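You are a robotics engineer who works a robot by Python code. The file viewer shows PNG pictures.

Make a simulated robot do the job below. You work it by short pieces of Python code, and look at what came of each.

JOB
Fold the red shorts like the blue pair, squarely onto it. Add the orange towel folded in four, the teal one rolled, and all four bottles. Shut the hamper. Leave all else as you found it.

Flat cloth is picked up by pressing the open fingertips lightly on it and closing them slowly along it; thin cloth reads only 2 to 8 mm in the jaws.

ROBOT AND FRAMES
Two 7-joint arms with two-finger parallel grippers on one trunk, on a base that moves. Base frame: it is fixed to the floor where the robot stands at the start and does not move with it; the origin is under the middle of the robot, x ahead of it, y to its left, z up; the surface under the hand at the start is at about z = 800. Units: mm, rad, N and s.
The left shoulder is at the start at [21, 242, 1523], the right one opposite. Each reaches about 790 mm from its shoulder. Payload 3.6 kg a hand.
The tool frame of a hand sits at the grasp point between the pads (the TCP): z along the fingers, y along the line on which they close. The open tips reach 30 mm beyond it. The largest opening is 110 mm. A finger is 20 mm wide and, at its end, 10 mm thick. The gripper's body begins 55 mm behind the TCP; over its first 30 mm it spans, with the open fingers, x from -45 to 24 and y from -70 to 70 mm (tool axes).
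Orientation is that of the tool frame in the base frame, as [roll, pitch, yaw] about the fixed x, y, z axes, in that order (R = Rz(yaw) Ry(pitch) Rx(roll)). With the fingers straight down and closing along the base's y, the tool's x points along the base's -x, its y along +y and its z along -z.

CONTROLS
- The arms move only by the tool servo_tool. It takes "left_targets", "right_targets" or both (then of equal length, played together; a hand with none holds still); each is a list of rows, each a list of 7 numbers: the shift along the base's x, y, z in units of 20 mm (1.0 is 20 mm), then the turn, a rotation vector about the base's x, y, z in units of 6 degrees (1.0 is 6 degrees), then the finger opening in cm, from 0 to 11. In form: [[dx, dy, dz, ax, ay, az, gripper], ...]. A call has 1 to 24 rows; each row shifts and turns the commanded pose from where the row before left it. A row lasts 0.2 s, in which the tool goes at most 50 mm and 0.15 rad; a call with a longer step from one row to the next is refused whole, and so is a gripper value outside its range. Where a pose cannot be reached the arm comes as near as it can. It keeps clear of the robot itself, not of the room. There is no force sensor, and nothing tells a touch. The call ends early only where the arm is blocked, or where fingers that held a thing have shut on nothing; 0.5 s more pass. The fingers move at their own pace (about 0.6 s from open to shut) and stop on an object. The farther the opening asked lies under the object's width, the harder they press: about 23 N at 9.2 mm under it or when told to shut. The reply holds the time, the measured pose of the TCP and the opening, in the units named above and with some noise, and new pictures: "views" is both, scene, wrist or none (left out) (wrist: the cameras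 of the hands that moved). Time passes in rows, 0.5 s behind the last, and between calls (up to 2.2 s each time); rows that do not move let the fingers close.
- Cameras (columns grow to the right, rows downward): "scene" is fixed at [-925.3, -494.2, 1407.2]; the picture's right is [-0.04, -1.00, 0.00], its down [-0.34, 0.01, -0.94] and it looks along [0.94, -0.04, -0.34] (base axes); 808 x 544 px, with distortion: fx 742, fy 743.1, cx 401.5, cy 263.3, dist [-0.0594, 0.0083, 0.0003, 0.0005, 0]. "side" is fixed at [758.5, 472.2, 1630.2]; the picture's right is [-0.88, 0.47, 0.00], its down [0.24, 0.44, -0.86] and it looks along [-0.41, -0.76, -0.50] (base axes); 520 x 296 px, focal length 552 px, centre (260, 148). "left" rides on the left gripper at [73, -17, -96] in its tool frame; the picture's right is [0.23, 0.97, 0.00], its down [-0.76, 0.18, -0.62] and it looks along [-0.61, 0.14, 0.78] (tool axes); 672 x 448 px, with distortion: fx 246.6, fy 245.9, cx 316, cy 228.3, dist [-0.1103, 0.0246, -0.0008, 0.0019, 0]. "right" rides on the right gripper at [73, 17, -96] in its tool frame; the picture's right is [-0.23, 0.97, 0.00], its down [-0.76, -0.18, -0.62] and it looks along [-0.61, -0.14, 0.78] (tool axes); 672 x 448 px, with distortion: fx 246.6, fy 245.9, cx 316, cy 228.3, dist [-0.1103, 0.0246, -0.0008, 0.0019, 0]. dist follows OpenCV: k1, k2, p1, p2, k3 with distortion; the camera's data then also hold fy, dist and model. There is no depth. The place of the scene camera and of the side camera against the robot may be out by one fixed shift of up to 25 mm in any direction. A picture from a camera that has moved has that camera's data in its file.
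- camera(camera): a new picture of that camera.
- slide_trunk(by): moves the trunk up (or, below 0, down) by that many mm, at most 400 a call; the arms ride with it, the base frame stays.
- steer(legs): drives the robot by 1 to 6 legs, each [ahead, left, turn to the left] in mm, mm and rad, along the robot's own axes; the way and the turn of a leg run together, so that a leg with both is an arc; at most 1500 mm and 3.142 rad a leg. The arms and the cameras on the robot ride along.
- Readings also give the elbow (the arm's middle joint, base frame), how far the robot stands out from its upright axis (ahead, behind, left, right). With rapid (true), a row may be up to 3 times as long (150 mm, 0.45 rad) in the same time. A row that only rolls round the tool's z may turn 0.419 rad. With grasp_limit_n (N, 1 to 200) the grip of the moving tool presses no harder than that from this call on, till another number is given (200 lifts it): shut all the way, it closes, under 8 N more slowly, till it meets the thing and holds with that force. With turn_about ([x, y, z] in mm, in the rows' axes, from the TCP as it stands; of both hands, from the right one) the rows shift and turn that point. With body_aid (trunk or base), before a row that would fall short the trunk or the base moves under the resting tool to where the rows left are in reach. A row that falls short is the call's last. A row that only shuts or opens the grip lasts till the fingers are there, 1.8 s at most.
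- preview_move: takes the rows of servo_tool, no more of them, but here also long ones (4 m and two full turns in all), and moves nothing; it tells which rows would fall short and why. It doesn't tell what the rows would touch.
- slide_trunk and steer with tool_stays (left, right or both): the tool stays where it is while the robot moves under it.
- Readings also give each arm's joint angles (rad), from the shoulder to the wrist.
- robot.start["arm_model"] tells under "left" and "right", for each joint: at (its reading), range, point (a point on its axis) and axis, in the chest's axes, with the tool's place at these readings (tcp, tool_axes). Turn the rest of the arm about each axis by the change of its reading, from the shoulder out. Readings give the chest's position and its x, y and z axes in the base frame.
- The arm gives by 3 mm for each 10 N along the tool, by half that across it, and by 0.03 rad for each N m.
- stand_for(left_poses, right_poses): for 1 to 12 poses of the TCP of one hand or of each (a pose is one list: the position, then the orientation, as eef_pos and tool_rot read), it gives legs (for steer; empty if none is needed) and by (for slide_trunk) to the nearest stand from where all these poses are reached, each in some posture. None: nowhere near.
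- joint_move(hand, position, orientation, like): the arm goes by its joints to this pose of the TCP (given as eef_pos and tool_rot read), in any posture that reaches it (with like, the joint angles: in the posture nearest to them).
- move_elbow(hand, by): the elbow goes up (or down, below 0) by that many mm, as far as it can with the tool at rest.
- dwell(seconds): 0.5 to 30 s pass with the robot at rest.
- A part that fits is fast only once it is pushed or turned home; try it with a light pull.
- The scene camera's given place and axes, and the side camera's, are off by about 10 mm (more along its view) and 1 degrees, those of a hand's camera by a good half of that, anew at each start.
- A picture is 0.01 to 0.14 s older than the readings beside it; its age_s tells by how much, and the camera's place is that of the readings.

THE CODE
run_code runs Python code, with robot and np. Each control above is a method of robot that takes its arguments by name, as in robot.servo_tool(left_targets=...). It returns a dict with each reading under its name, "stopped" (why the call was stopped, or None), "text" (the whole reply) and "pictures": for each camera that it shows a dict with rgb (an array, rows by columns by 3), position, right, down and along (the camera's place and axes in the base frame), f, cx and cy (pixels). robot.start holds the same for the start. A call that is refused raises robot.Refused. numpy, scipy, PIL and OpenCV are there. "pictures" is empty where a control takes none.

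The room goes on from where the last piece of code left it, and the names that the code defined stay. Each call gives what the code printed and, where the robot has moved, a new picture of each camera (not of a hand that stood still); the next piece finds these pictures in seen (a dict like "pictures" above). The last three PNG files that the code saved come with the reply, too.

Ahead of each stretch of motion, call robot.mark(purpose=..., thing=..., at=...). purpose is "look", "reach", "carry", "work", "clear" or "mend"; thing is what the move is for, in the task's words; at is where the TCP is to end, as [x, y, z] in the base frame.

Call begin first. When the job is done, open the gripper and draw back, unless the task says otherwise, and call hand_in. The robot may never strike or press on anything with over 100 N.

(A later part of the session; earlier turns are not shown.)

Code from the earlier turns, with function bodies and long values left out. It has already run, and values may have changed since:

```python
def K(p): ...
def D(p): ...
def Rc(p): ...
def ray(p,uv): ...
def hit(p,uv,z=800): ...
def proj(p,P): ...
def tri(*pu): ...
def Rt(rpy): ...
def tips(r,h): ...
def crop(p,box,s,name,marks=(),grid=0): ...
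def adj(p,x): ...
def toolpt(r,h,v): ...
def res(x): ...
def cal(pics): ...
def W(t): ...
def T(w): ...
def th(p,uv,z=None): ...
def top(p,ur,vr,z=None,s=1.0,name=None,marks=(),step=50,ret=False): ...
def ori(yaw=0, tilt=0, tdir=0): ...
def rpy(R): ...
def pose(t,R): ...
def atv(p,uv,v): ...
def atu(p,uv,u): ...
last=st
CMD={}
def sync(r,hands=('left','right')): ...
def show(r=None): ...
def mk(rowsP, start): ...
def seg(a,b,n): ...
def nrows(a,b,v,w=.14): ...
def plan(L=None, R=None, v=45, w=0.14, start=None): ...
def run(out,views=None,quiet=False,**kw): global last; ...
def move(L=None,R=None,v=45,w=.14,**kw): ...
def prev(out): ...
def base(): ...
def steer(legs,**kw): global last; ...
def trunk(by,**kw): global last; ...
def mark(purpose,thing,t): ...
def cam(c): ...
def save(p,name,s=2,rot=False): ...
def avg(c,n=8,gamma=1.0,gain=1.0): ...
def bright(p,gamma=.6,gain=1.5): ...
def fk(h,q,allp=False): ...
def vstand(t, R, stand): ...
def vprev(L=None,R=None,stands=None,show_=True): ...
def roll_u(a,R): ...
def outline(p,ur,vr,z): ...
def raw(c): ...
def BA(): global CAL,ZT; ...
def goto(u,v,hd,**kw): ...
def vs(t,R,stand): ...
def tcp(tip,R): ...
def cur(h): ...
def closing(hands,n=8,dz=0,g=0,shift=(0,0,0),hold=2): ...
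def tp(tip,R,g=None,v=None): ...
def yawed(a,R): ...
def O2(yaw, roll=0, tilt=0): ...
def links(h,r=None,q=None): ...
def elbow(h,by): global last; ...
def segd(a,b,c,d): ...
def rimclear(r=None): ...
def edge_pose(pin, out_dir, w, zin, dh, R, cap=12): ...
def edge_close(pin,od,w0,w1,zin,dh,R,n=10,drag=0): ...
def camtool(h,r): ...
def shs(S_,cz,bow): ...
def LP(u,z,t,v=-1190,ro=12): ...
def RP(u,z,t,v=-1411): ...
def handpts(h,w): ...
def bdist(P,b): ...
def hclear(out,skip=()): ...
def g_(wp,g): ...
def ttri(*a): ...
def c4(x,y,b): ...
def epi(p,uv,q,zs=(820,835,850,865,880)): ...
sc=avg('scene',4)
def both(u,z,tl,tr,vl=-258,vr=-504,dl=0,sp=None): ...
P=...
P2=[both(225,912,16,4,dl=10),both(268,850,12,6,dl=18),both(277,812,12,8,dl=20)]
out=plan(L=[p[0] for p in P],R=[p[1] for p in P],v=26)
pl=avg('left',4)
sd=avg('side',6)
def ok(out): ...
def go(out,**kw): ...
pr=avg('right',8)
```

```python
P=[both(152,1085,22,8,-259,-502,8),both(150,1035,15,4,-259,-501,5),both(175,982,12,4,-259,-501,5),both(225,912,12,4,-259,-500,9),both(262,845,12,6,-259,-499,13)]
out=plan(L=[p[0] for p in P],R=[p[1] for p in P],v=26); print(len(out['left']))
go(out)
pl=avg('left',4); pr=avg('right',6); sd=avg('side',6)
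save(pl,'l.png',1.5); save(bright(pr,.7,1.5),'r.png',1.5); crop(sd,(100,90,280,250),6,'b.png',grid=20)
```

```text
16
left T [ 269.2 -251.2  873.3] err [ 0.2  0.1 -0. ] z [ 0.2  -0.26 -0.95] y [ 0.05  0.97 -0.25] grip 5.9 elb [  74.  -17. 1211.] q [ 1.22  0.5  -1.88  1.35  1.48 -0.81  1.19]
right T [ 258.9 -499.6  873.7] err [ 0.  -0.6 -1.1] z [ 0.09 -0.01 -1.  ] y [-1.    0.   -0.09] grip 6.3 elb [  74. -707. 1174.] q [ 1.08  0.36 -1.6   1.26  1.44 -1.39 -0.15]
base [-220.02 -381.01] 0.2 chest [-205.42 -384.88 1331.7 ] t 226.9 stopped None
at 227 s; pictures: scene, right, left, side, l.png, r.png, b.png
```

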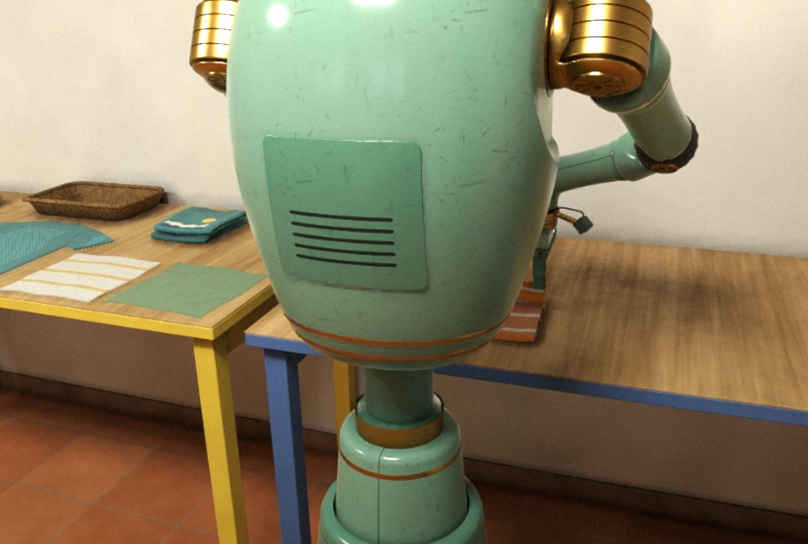

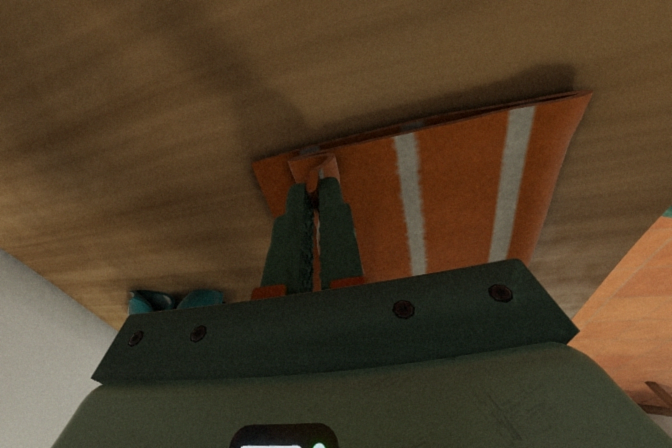

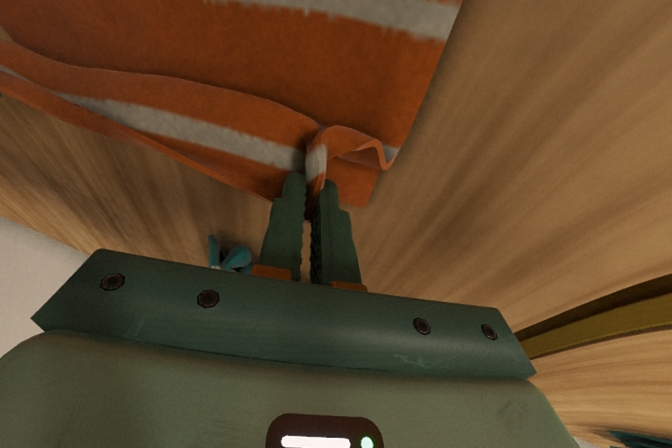

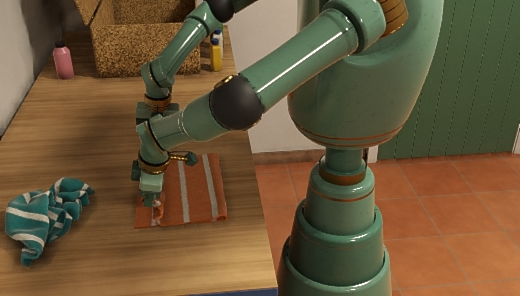

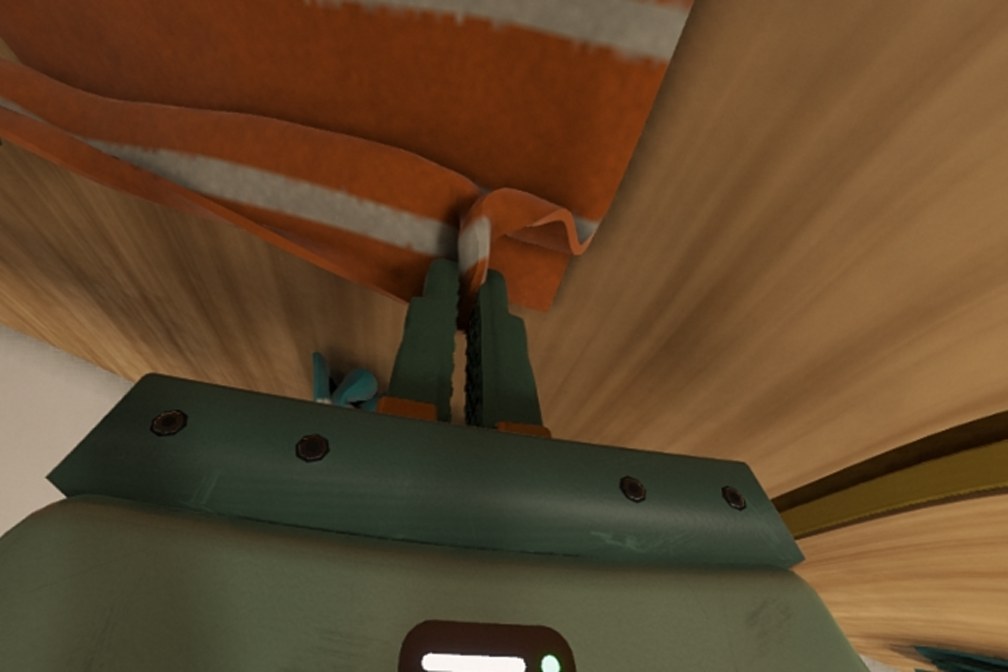

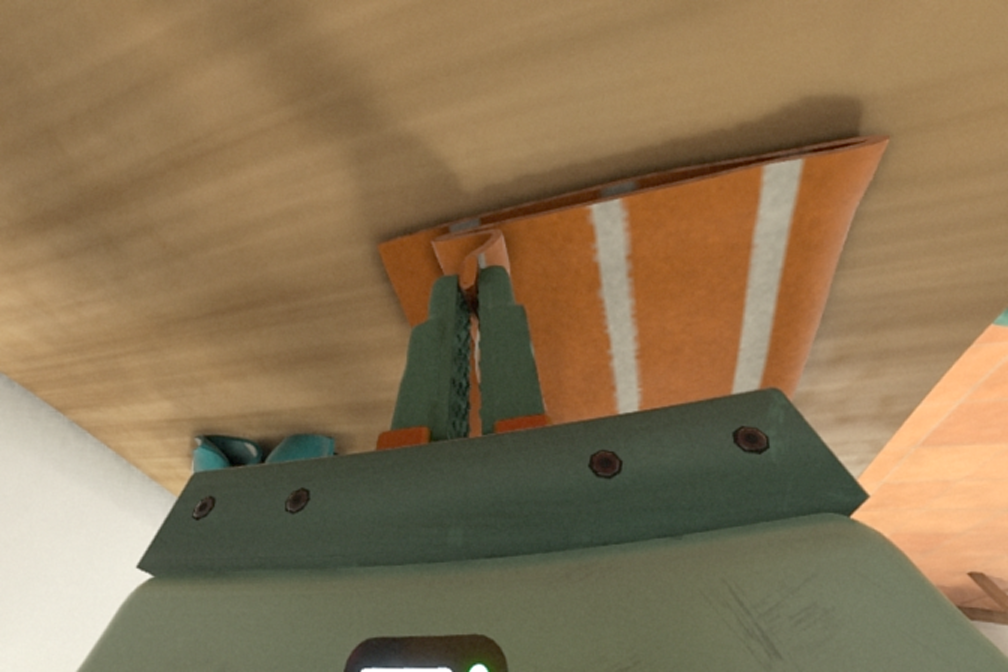

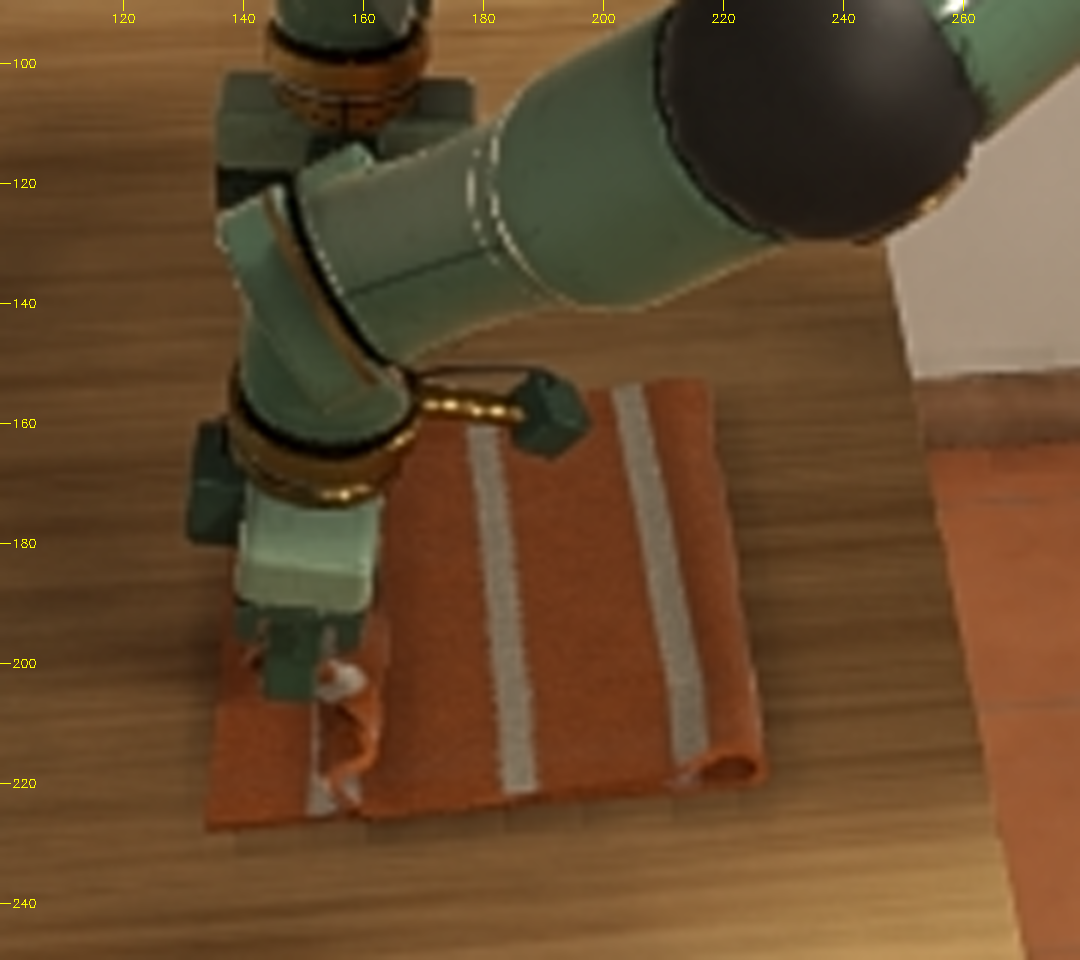

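```python
mark('work','orange towel',tcp((288,-259,815),O2(0,-15,12)))
P=[both(248,925,12,4,-259,-500,12),both(195,997,10,3,-259,-501,8),both(140,1032,6,2,-259,-502,3),both(108,1036,4,0,-260,-503,0,12),both(112,1005,4,0,-260,-503,0,16),both(160,968,8,2,-259,-502,4),both(222,905,12,4,-259,-500,9),both(266,842,12,6,-259,-499,13)]
out=plan(L=[p[0] for p in P],R=[p[1] for p in P],v=30); print(len(out['left']))
go(out)
pl=avg('left',4); pr=avg('right',6); sd=avg('side',6)
save(pl,'l.png',1.5); save(bright(pr,.7,1.5),'r.png',1.5); crop(sd,(100,90,280,250),6,'b.png',grid=20)
```

```text
25
left T [ 272.6 -251.   869.7] err [-0.4  0.2 -0.6] z [ 0.19 -0.25 -0.95] y [ 0.06  0.97 -0.25] grip 5.9 elb [  76.  -23. 1212.] q [ 1.23  0.48 -1.9   1.31  1.5  -0.79  1.16]
right T [ 263.  -500.5  869.9] err [ 0.1 -1.5 -1.9] z [ 0.09 -0.   -1.  ] y [-1.    0.   -0.09] grip 6.3 elb [  73. -704. 1173.] q [ 1.07  0.35 -1.6   1.23  1.44 -1.37 -0.18]
base [-219.89 -381.07] 0.2 chest [-205.11 -384.86 1332.3 ] t 233.0 stopped None
at 233 s; pictures: scene, right, left, side, l.png, r.png, b.png
```

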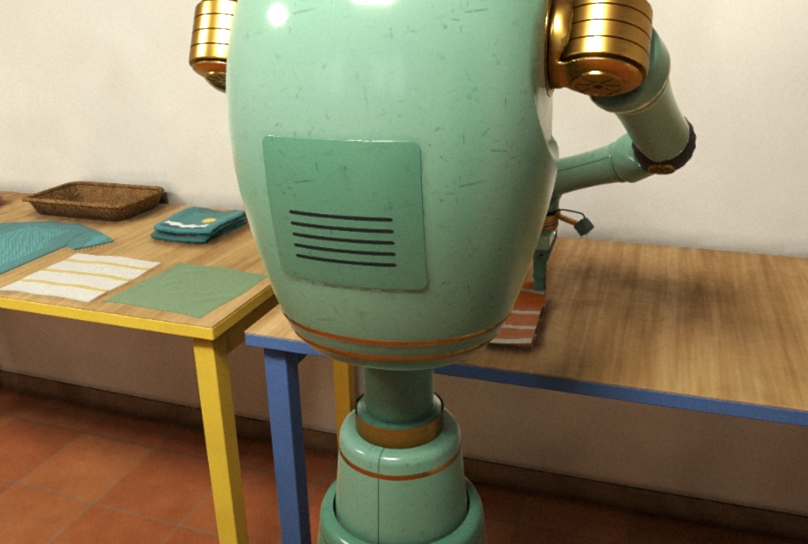

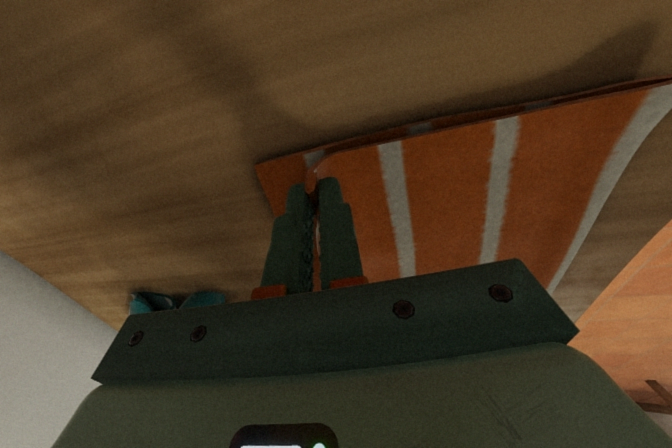

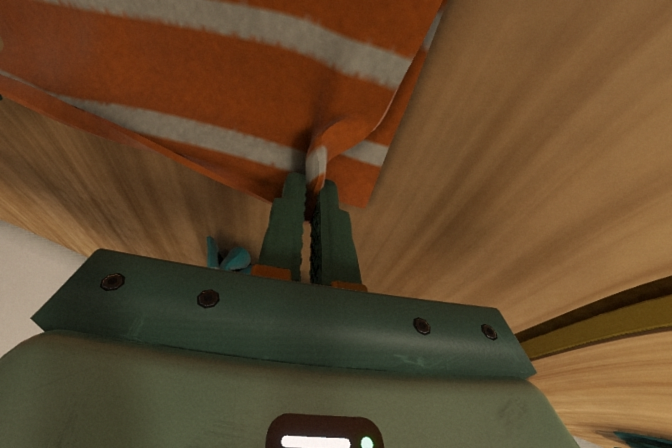

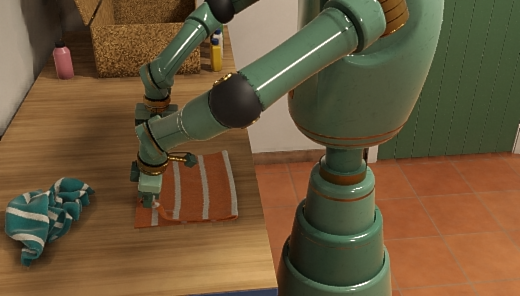

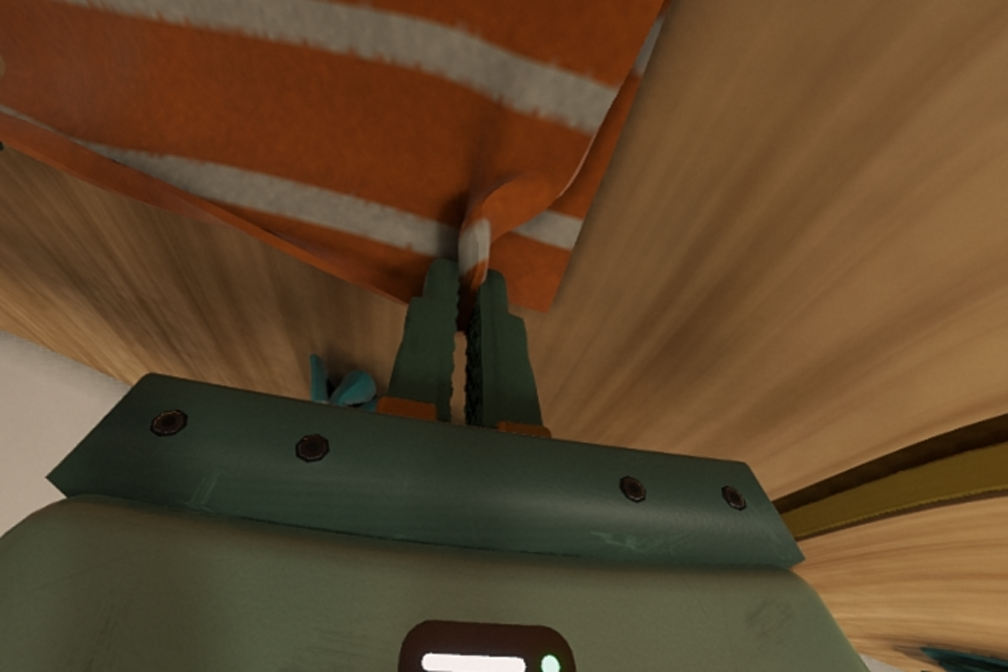

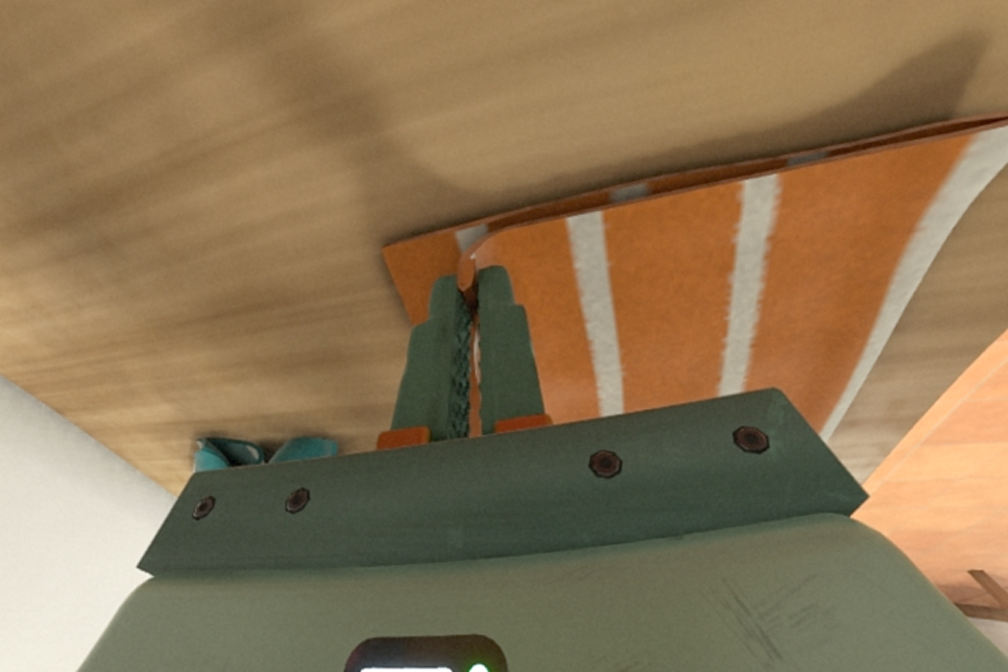

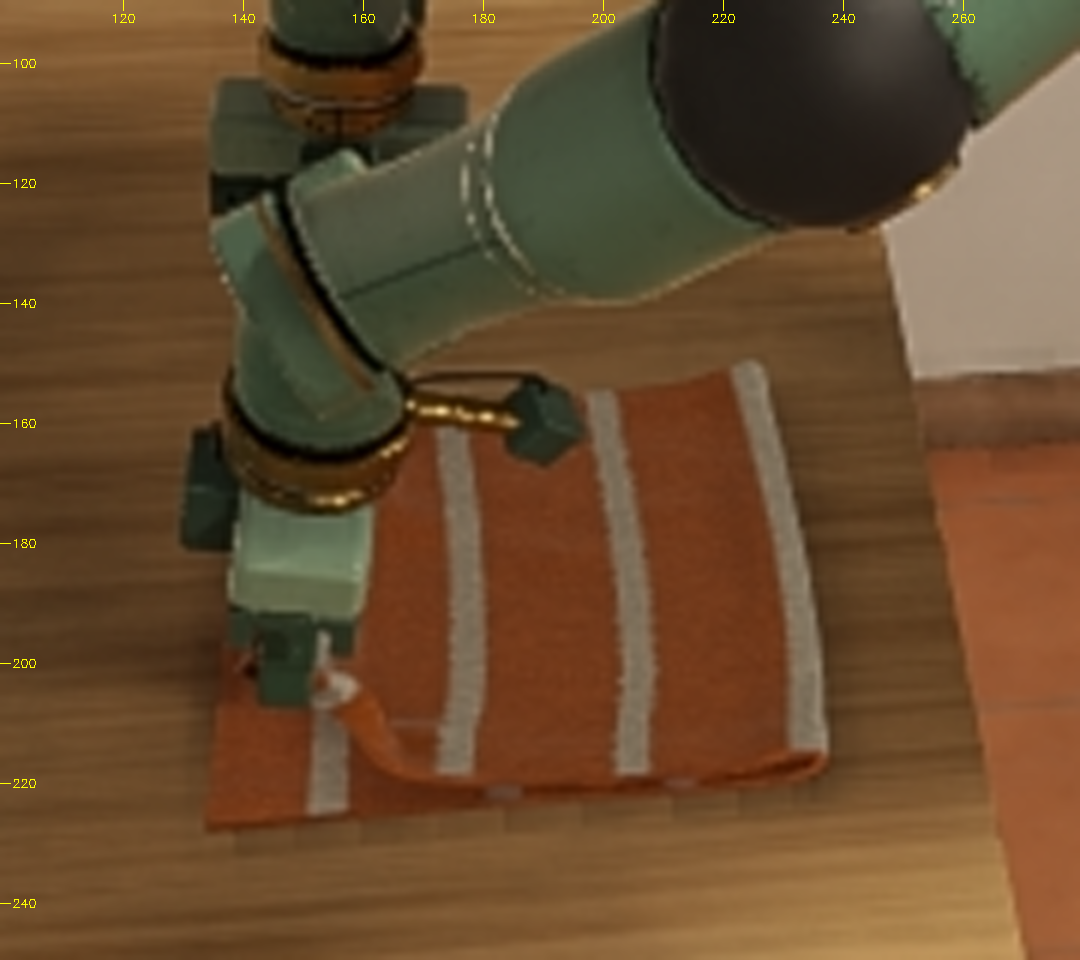

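```python
Rl=O2(0,-10,10); Rr=O2(90,0,6)
out=plan(L=[tp((288,-257,813),Rl,0,12),tp((288,-240,815),Rl,40,5),tp((288,-222,835),Rl,40,14),tp((285,-222,880),O2(0,0,12),40)],
         R=[tp((275,-499,812),Rr,0,12),tp((293,-499,813),Rr,40,5),tp((312,-499,835),Rr,40,14),tp((300,-497,880),O2(85,0,6),40)])
print(len(out['left']))
mark('clear','orange towel',tcp((285,-222,880),O2(0,0,12)))
go(out)
pl=avg('left',6); pr=avg('right',6); sd=avg('side',6)
save(bright(pl,.7,1.5),'l.png',1.5); save(bright(pr,.7,1.5),'r.png',1.5); crop(sd,(100,90,280,250),6,'b.png',grid=20)
```

```text
12
left T [ 277.9 -222.2  908.3] err [-0.9 -0.2 -1. ] z [ 0.2   0.   -0.98] y [0. 1. 0.] grip 40.5 elb [  93.  -28. 1251.] q [ 1.38  0.46 -2.    1.42  1.48 -1.08  1.47]
right T [ 296.9 -498.1  907. ] err [ 0.1 -1.1 -2.8] z [ 0.09 -0.01 -1.  ] y [-0.99  0.09 -0.09] grip 40.5 elb [  86. -693. 1189.] q [ 1.13  0.31 -1.53  1.15  1.53 -1.46 -0.15]
base [-220.02 -381.01] 0.2 chest [-205.7  -384.99 1331.7 ] t 236.6 stopped None
at 237 s; pictures: scene, right, left, side, l.png, r.png, b.png
```

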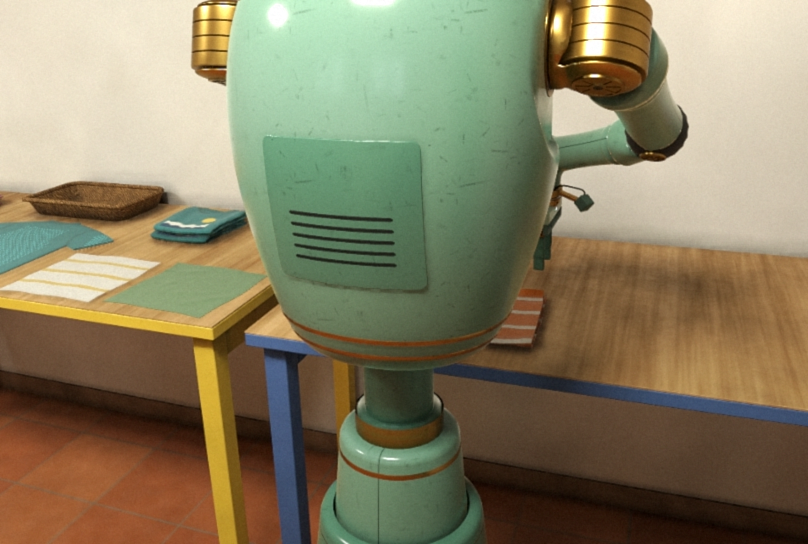

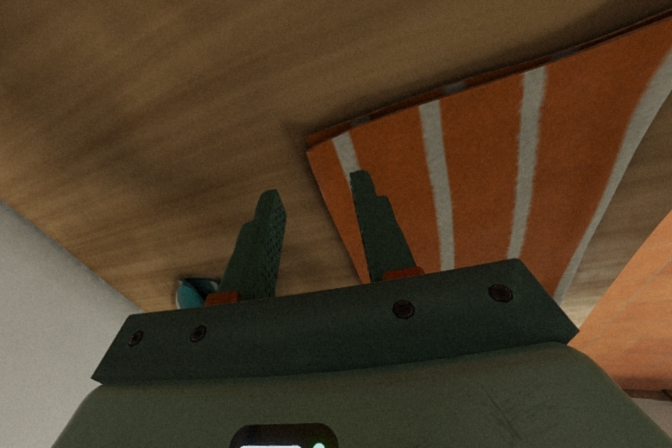

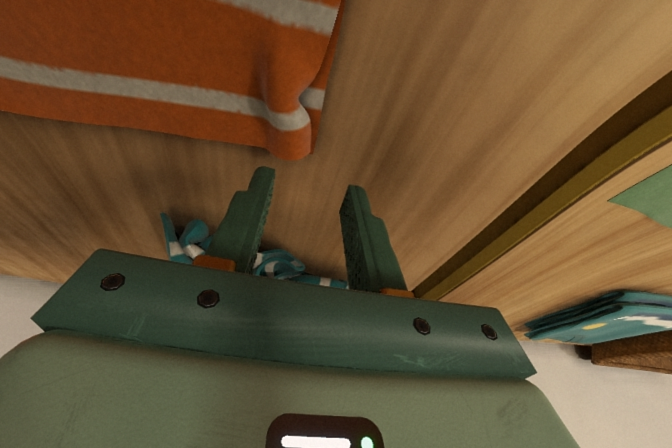

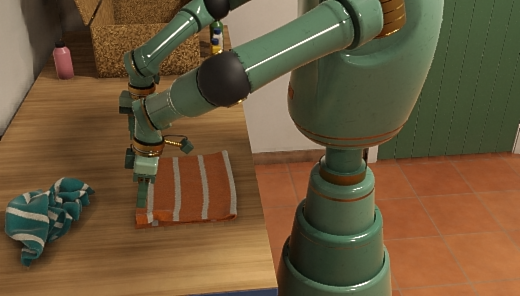

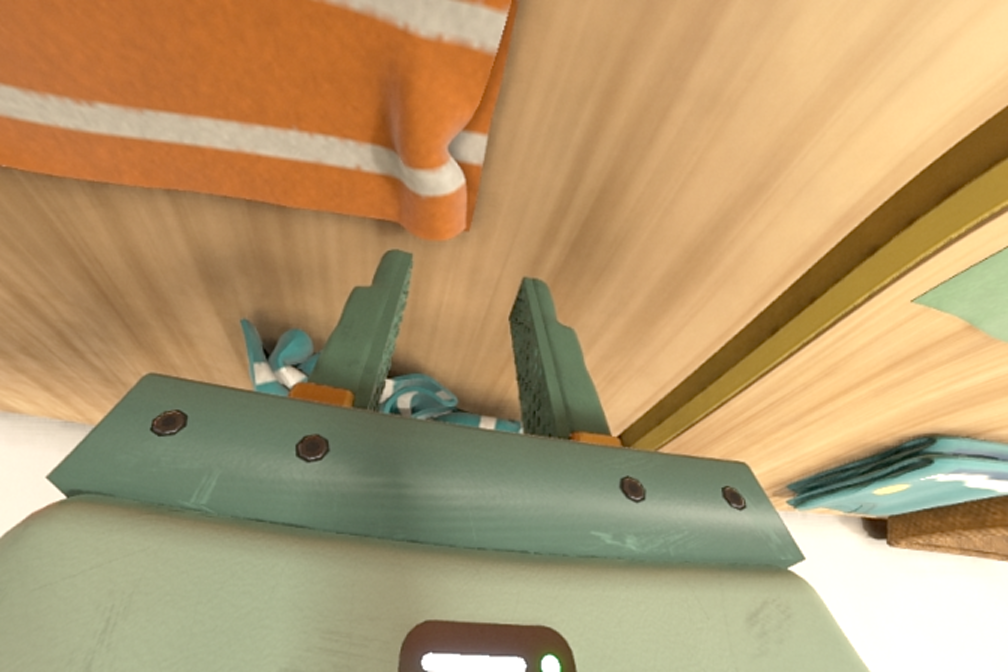

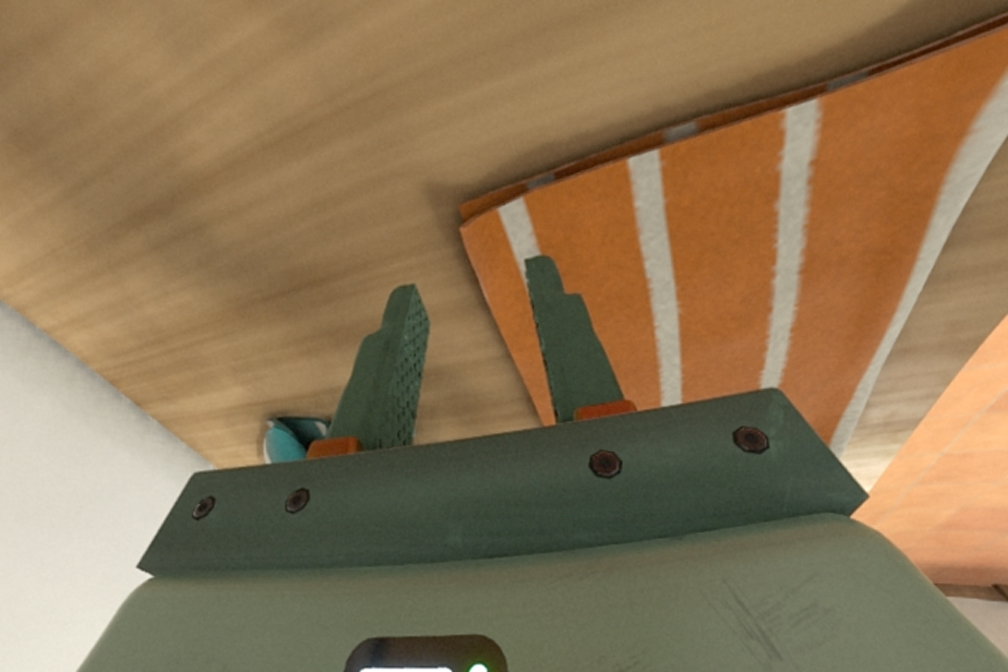

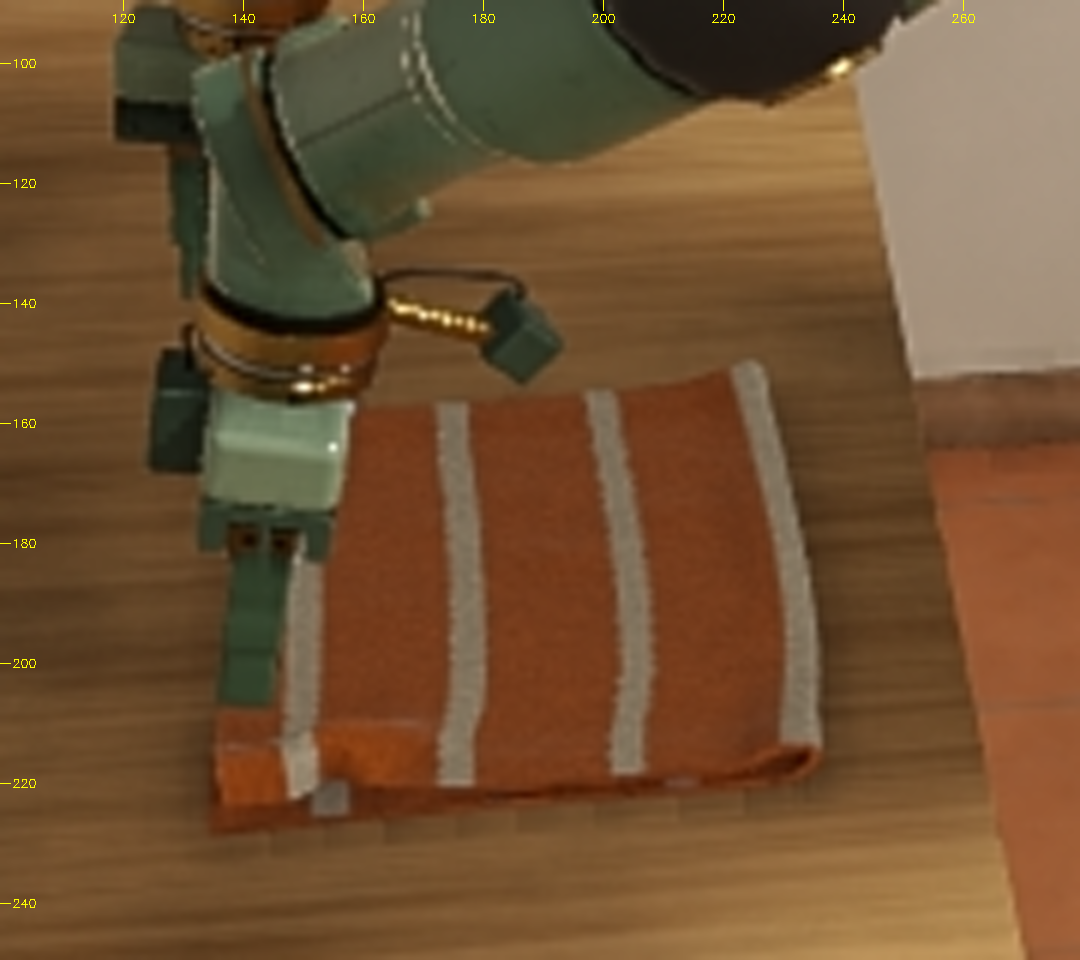

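```python
top(bright(pl,.7,1.5),(40,340),(-560,-180),z=803,s=2.5,name='l.png'); top(bright(pr,.7,1.5),(40,340),(-560,-180),z=803,s=2.5,name='r.png'); top(bright(sd,.8,1.2),(40,340),(-560,-180),z=803,s=2.5,name='b.png')
for tl in(0,-8):
    prev(plan(L=[tp((283,-243,801),O2(90+180,0,8),50),tp((283,-243,801),O2(180,0,12),50)],R=[tp((200,-420,880),O2(45,0,0),50),tp((100,-250,801),O2(0,0,tl),50)]))
```

```text
every row is in reach
every row is in reach
at 237 s; pictures: scene, side, l.png, r.png, b.png
```

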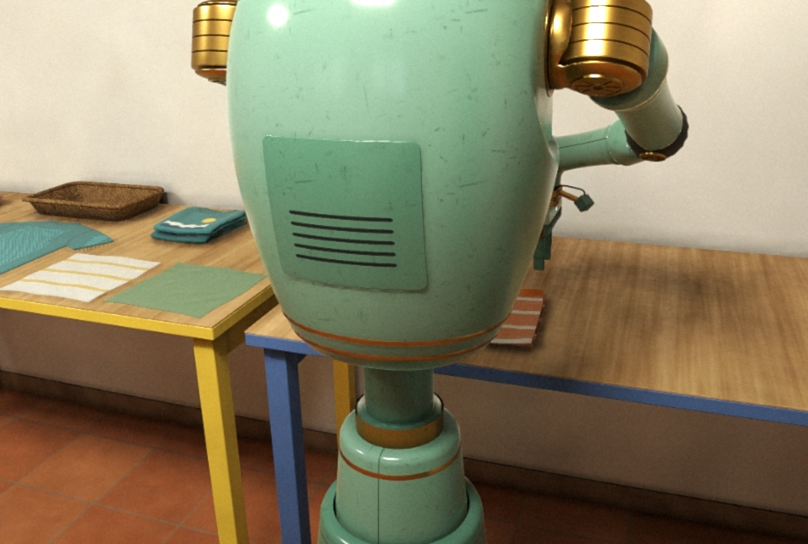

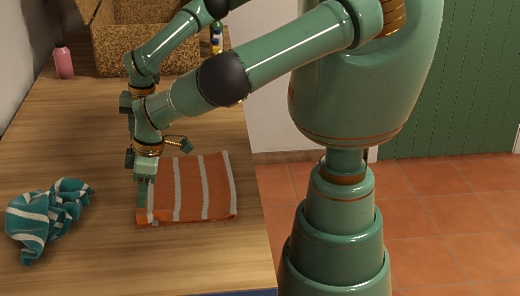

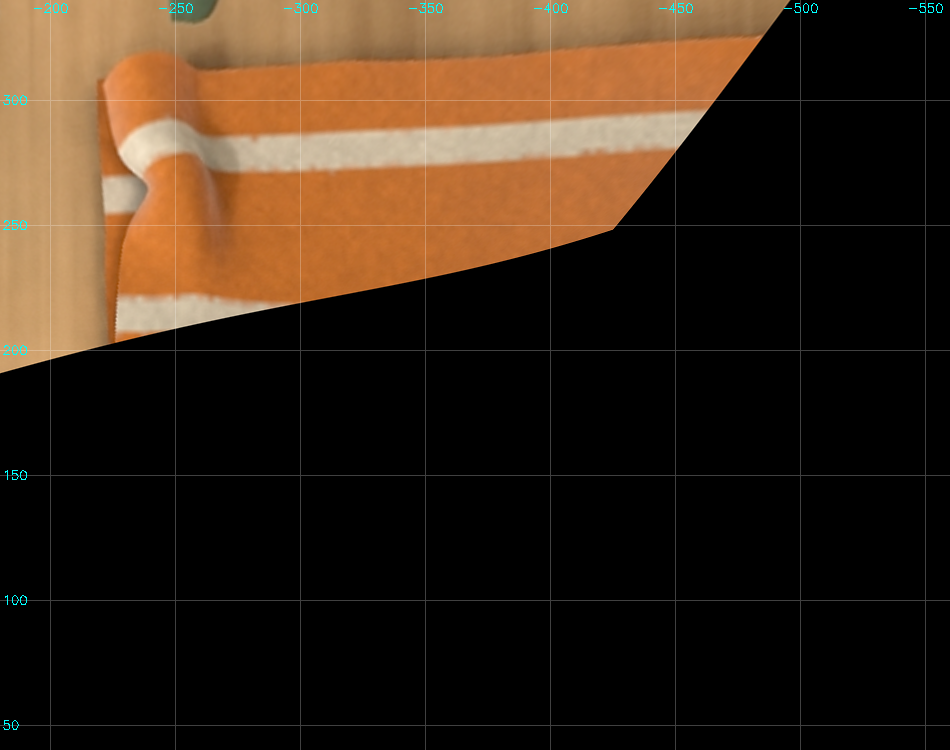

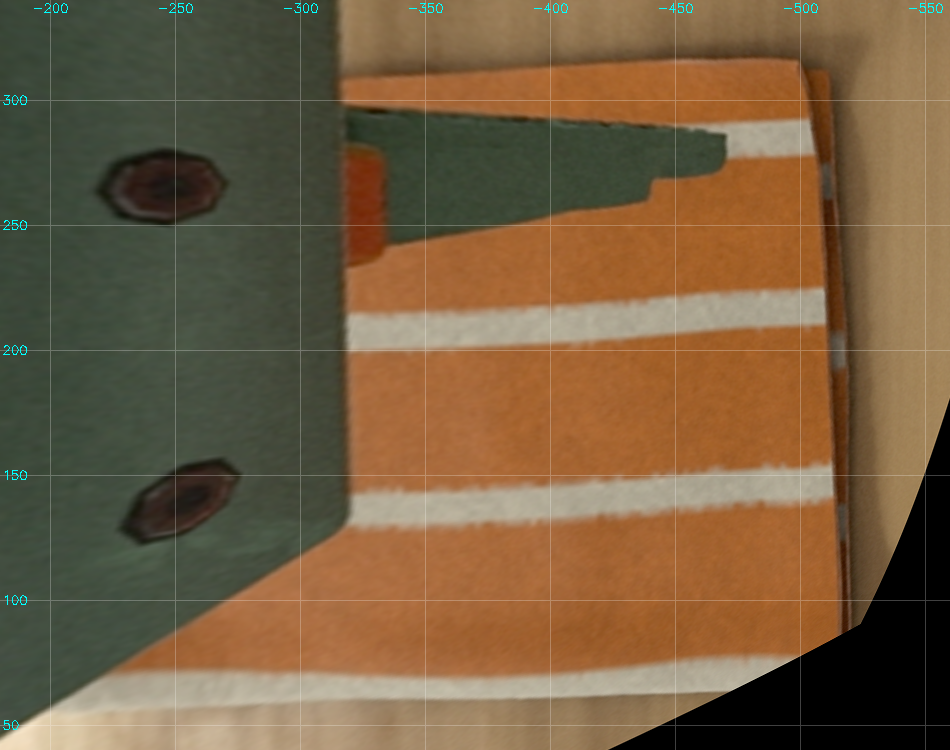

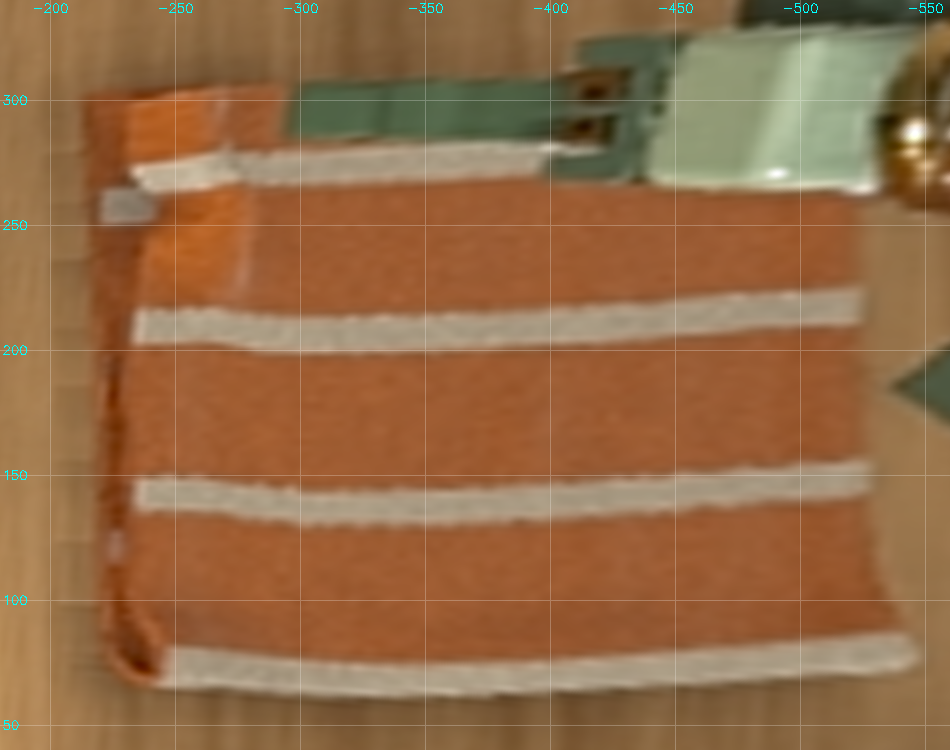

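```python
odv=np.array([-np.sin(np.radians(2)),np.cos(np.radians(2))])
pinL=np.array([283.,-266]); pinR=np.array([100.,-272])
RLf=O2(182,0,9); RRn=O2(2,0,0)
tl,RLa=edge_pose(pinL,odv,54,805.5,6,RLf); tr,RRa=edge_pose(pinR,odv,54,804,6,RRn)
mark('reach','orange towel',tcp(tl,RLa))
# left spins by joint 7 through yaw 270 (camera outward)
Lw=[tp((285,-228,880),O2(300,0,9),54),tp((285,-234,870),O2(240,0,9),54),tp(tl+[0,0,30],RLa,54),tp(tl+[0,0,7],RLa,54)]
Rw=[tp((190,-450,880),O2(58,0,3),48),tp((115,-350,870),O2(28,0,0),54),tp(tr+[0,0,30],RRa,54),tp(tr+[0,0,7],RRa,54)]
out=plan(L=Lw,R=Rw); print(len(out['left']))
go(out)
pl=avg('left',6); pr=avg('right',6)
crop(bright(pl,.7,1.5),(160,60,460,300),4,'l.png',grid=20); crop(bright(pr,.7,1.5),(160,60,460,300),4,'r.png',grid=20)
```

```text
25
right hand would fall short: row 13 (row 13: the arm would meet the robot's body; short by 11.0 mm and 0.017 rad; the last pose is in reach with the trunk moved by -50.0 mm; with body_aid the robot looks for a place from which the rows are in reach)
Traceback (most recent call last):
  File "code101", line 10, in <module>
    go(out)
    ~~^^^^^
  File "code96", line 9, in go
    ok(out); r=run(out,**kw)
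    ~~^^^^^
  File "code96", line 7, in ok
    if 'every row is in reach' not in r['text']: print(r['text']); raise RuntimeError('short')
                                                                   ^^^^^^^^^^^^^^^^^^^^^^^^^^^
RuntimeError: short
at 237 s; pictures: scene, side
```

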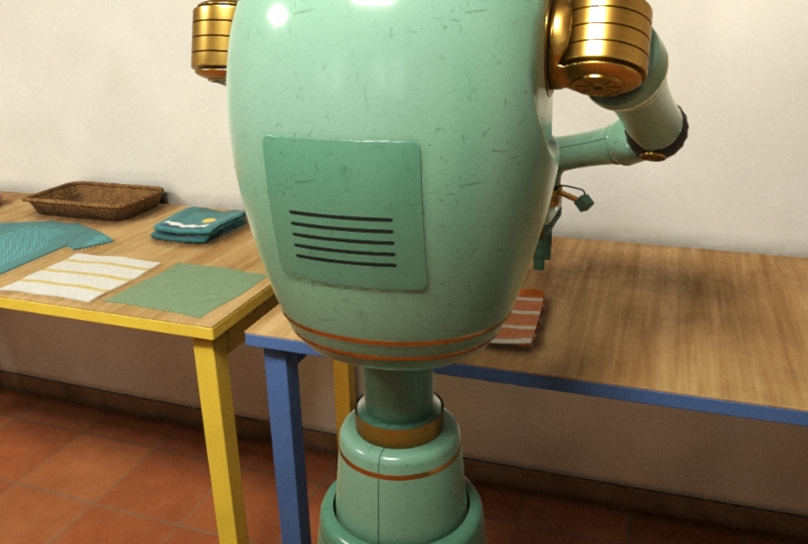

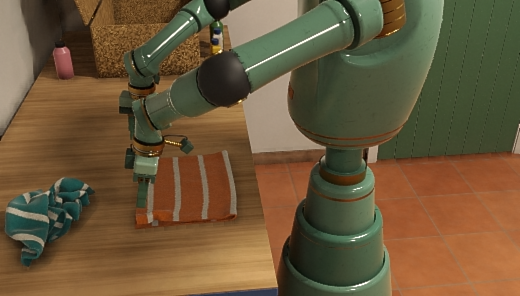

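```python
RLf=O2(182,0,16); RRn=O2(2,0,-4)
tl,RLa=edge_pose(pinL,odv,54,806.5,6,RLf); tr,RRa=edge_pose(pinR,odv,54,804.5,6,RRn)
Lw=[tp((285,-228,890),O2(300,0,12),54),tp((285,-234,895),O2(240,0,14),54),tp(tl+[0,0,92],RLa,54)]
Rw=[tp((190,-450,890),O2(58,0,3),48),tp((115,-350,895),O2(28,0,0),54),tp(tr+[0,0,92],RRa,54)]
out=plan(L=Lw,R=Rw); print(len(out['left']))
SV=(-206,-381,0.2,1257)
vprev(L=[tp((285,-228,815),O2(270,0,12)),tp(tl+[0,0,20],RLa),tp(tl,RLa),tp((287,-370,890),RLf),tp((291,-480,818),RLf)],R=[tp((190,-450,815),O2(58,0,3)),tp(tr+[0,0,20],RRa),tp(tr,RRa),tp((104,-375,890),RRn),tp((108,-485,818),RRn)],stands=SV)
```

```text
24
every row is in reach
at 237 s; pictures: scene, side
```

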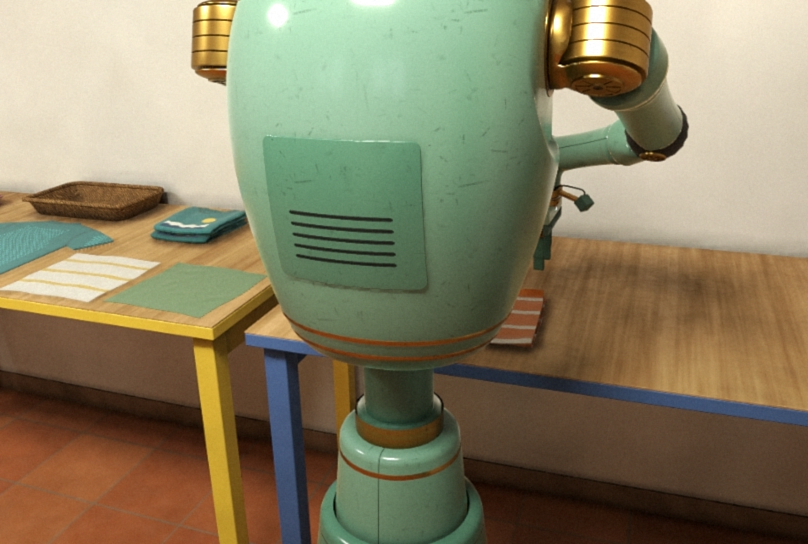

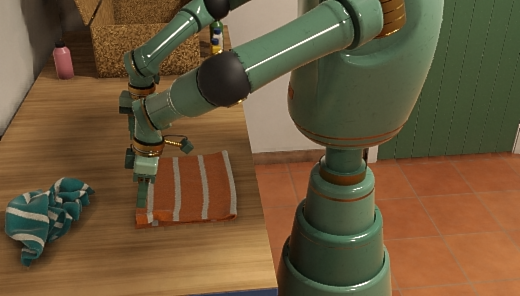

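```python
mark('reach','orange towel',tcp(tl,RLa))
go(out); trunk(-75)
pl=avg('left',6); pr=avg('right',6)
crop(bright(pl,.7,1.5),(160,60,460,300),4,'l.png',grid=20); crop(bright(pr,.7,1.5),(160,60,460,300),4,'r.png',grid=20)
```

```text
left T [ 272.5 -236.7  923.5] err [-1.2 -0.3 -1.2] z [ 0.28 -0.1  -0.95] y [ 0.03 -0.99  0.11] grip 54.3 elb [  97.  -21. 1278.] q [ 1.49  0.48 -2.14  1.55  1.35 -0.88 -1.5 ]
right T [ 101.3 -242.2  921.4] err [ 0.3  0.1 -2.4] z [-0.07 -0.09 -0.99] y [-0.03  1.   -0.08] grip 52.4 elb [  59. -503. 1180.] q [ 1.08 -0.31 -1.7   1.06  1.7  -1.77  1.97]
base [-220.02 -381.01] 0.2 chest [-205.98 -384.56 1332.2 ] t 241.9 stopped None
left T [ 272.4 -237.1  849.8] err [0. 0. 0.] z [ 0.28 -0.1  -0.95] y [ 0.03 -0.99  0.11] grip 54.3 elb [  85.    6. 1156.] q [ 1.32  0.58 -1.83  1.62  1.28 -1.13 -1.52]
right T [ 100.9 -242.5  846.7] err [0. 0. 0.] z [-0.07 -0.08 -0.99] y [-0.03  1.   -0.08] grip 52.4 elb [  64. -507. 1085.] q [ 1.04 -0.29 -1.61  1.13  1.63 -1.88  2.05]
base [-220.02 -381.01] 0.2 chest [-190.99 -384.74 1257.2 ] t 243.3 stopped None
at 243 s; pictures: scene, right, left, side, l.png, r.png
```

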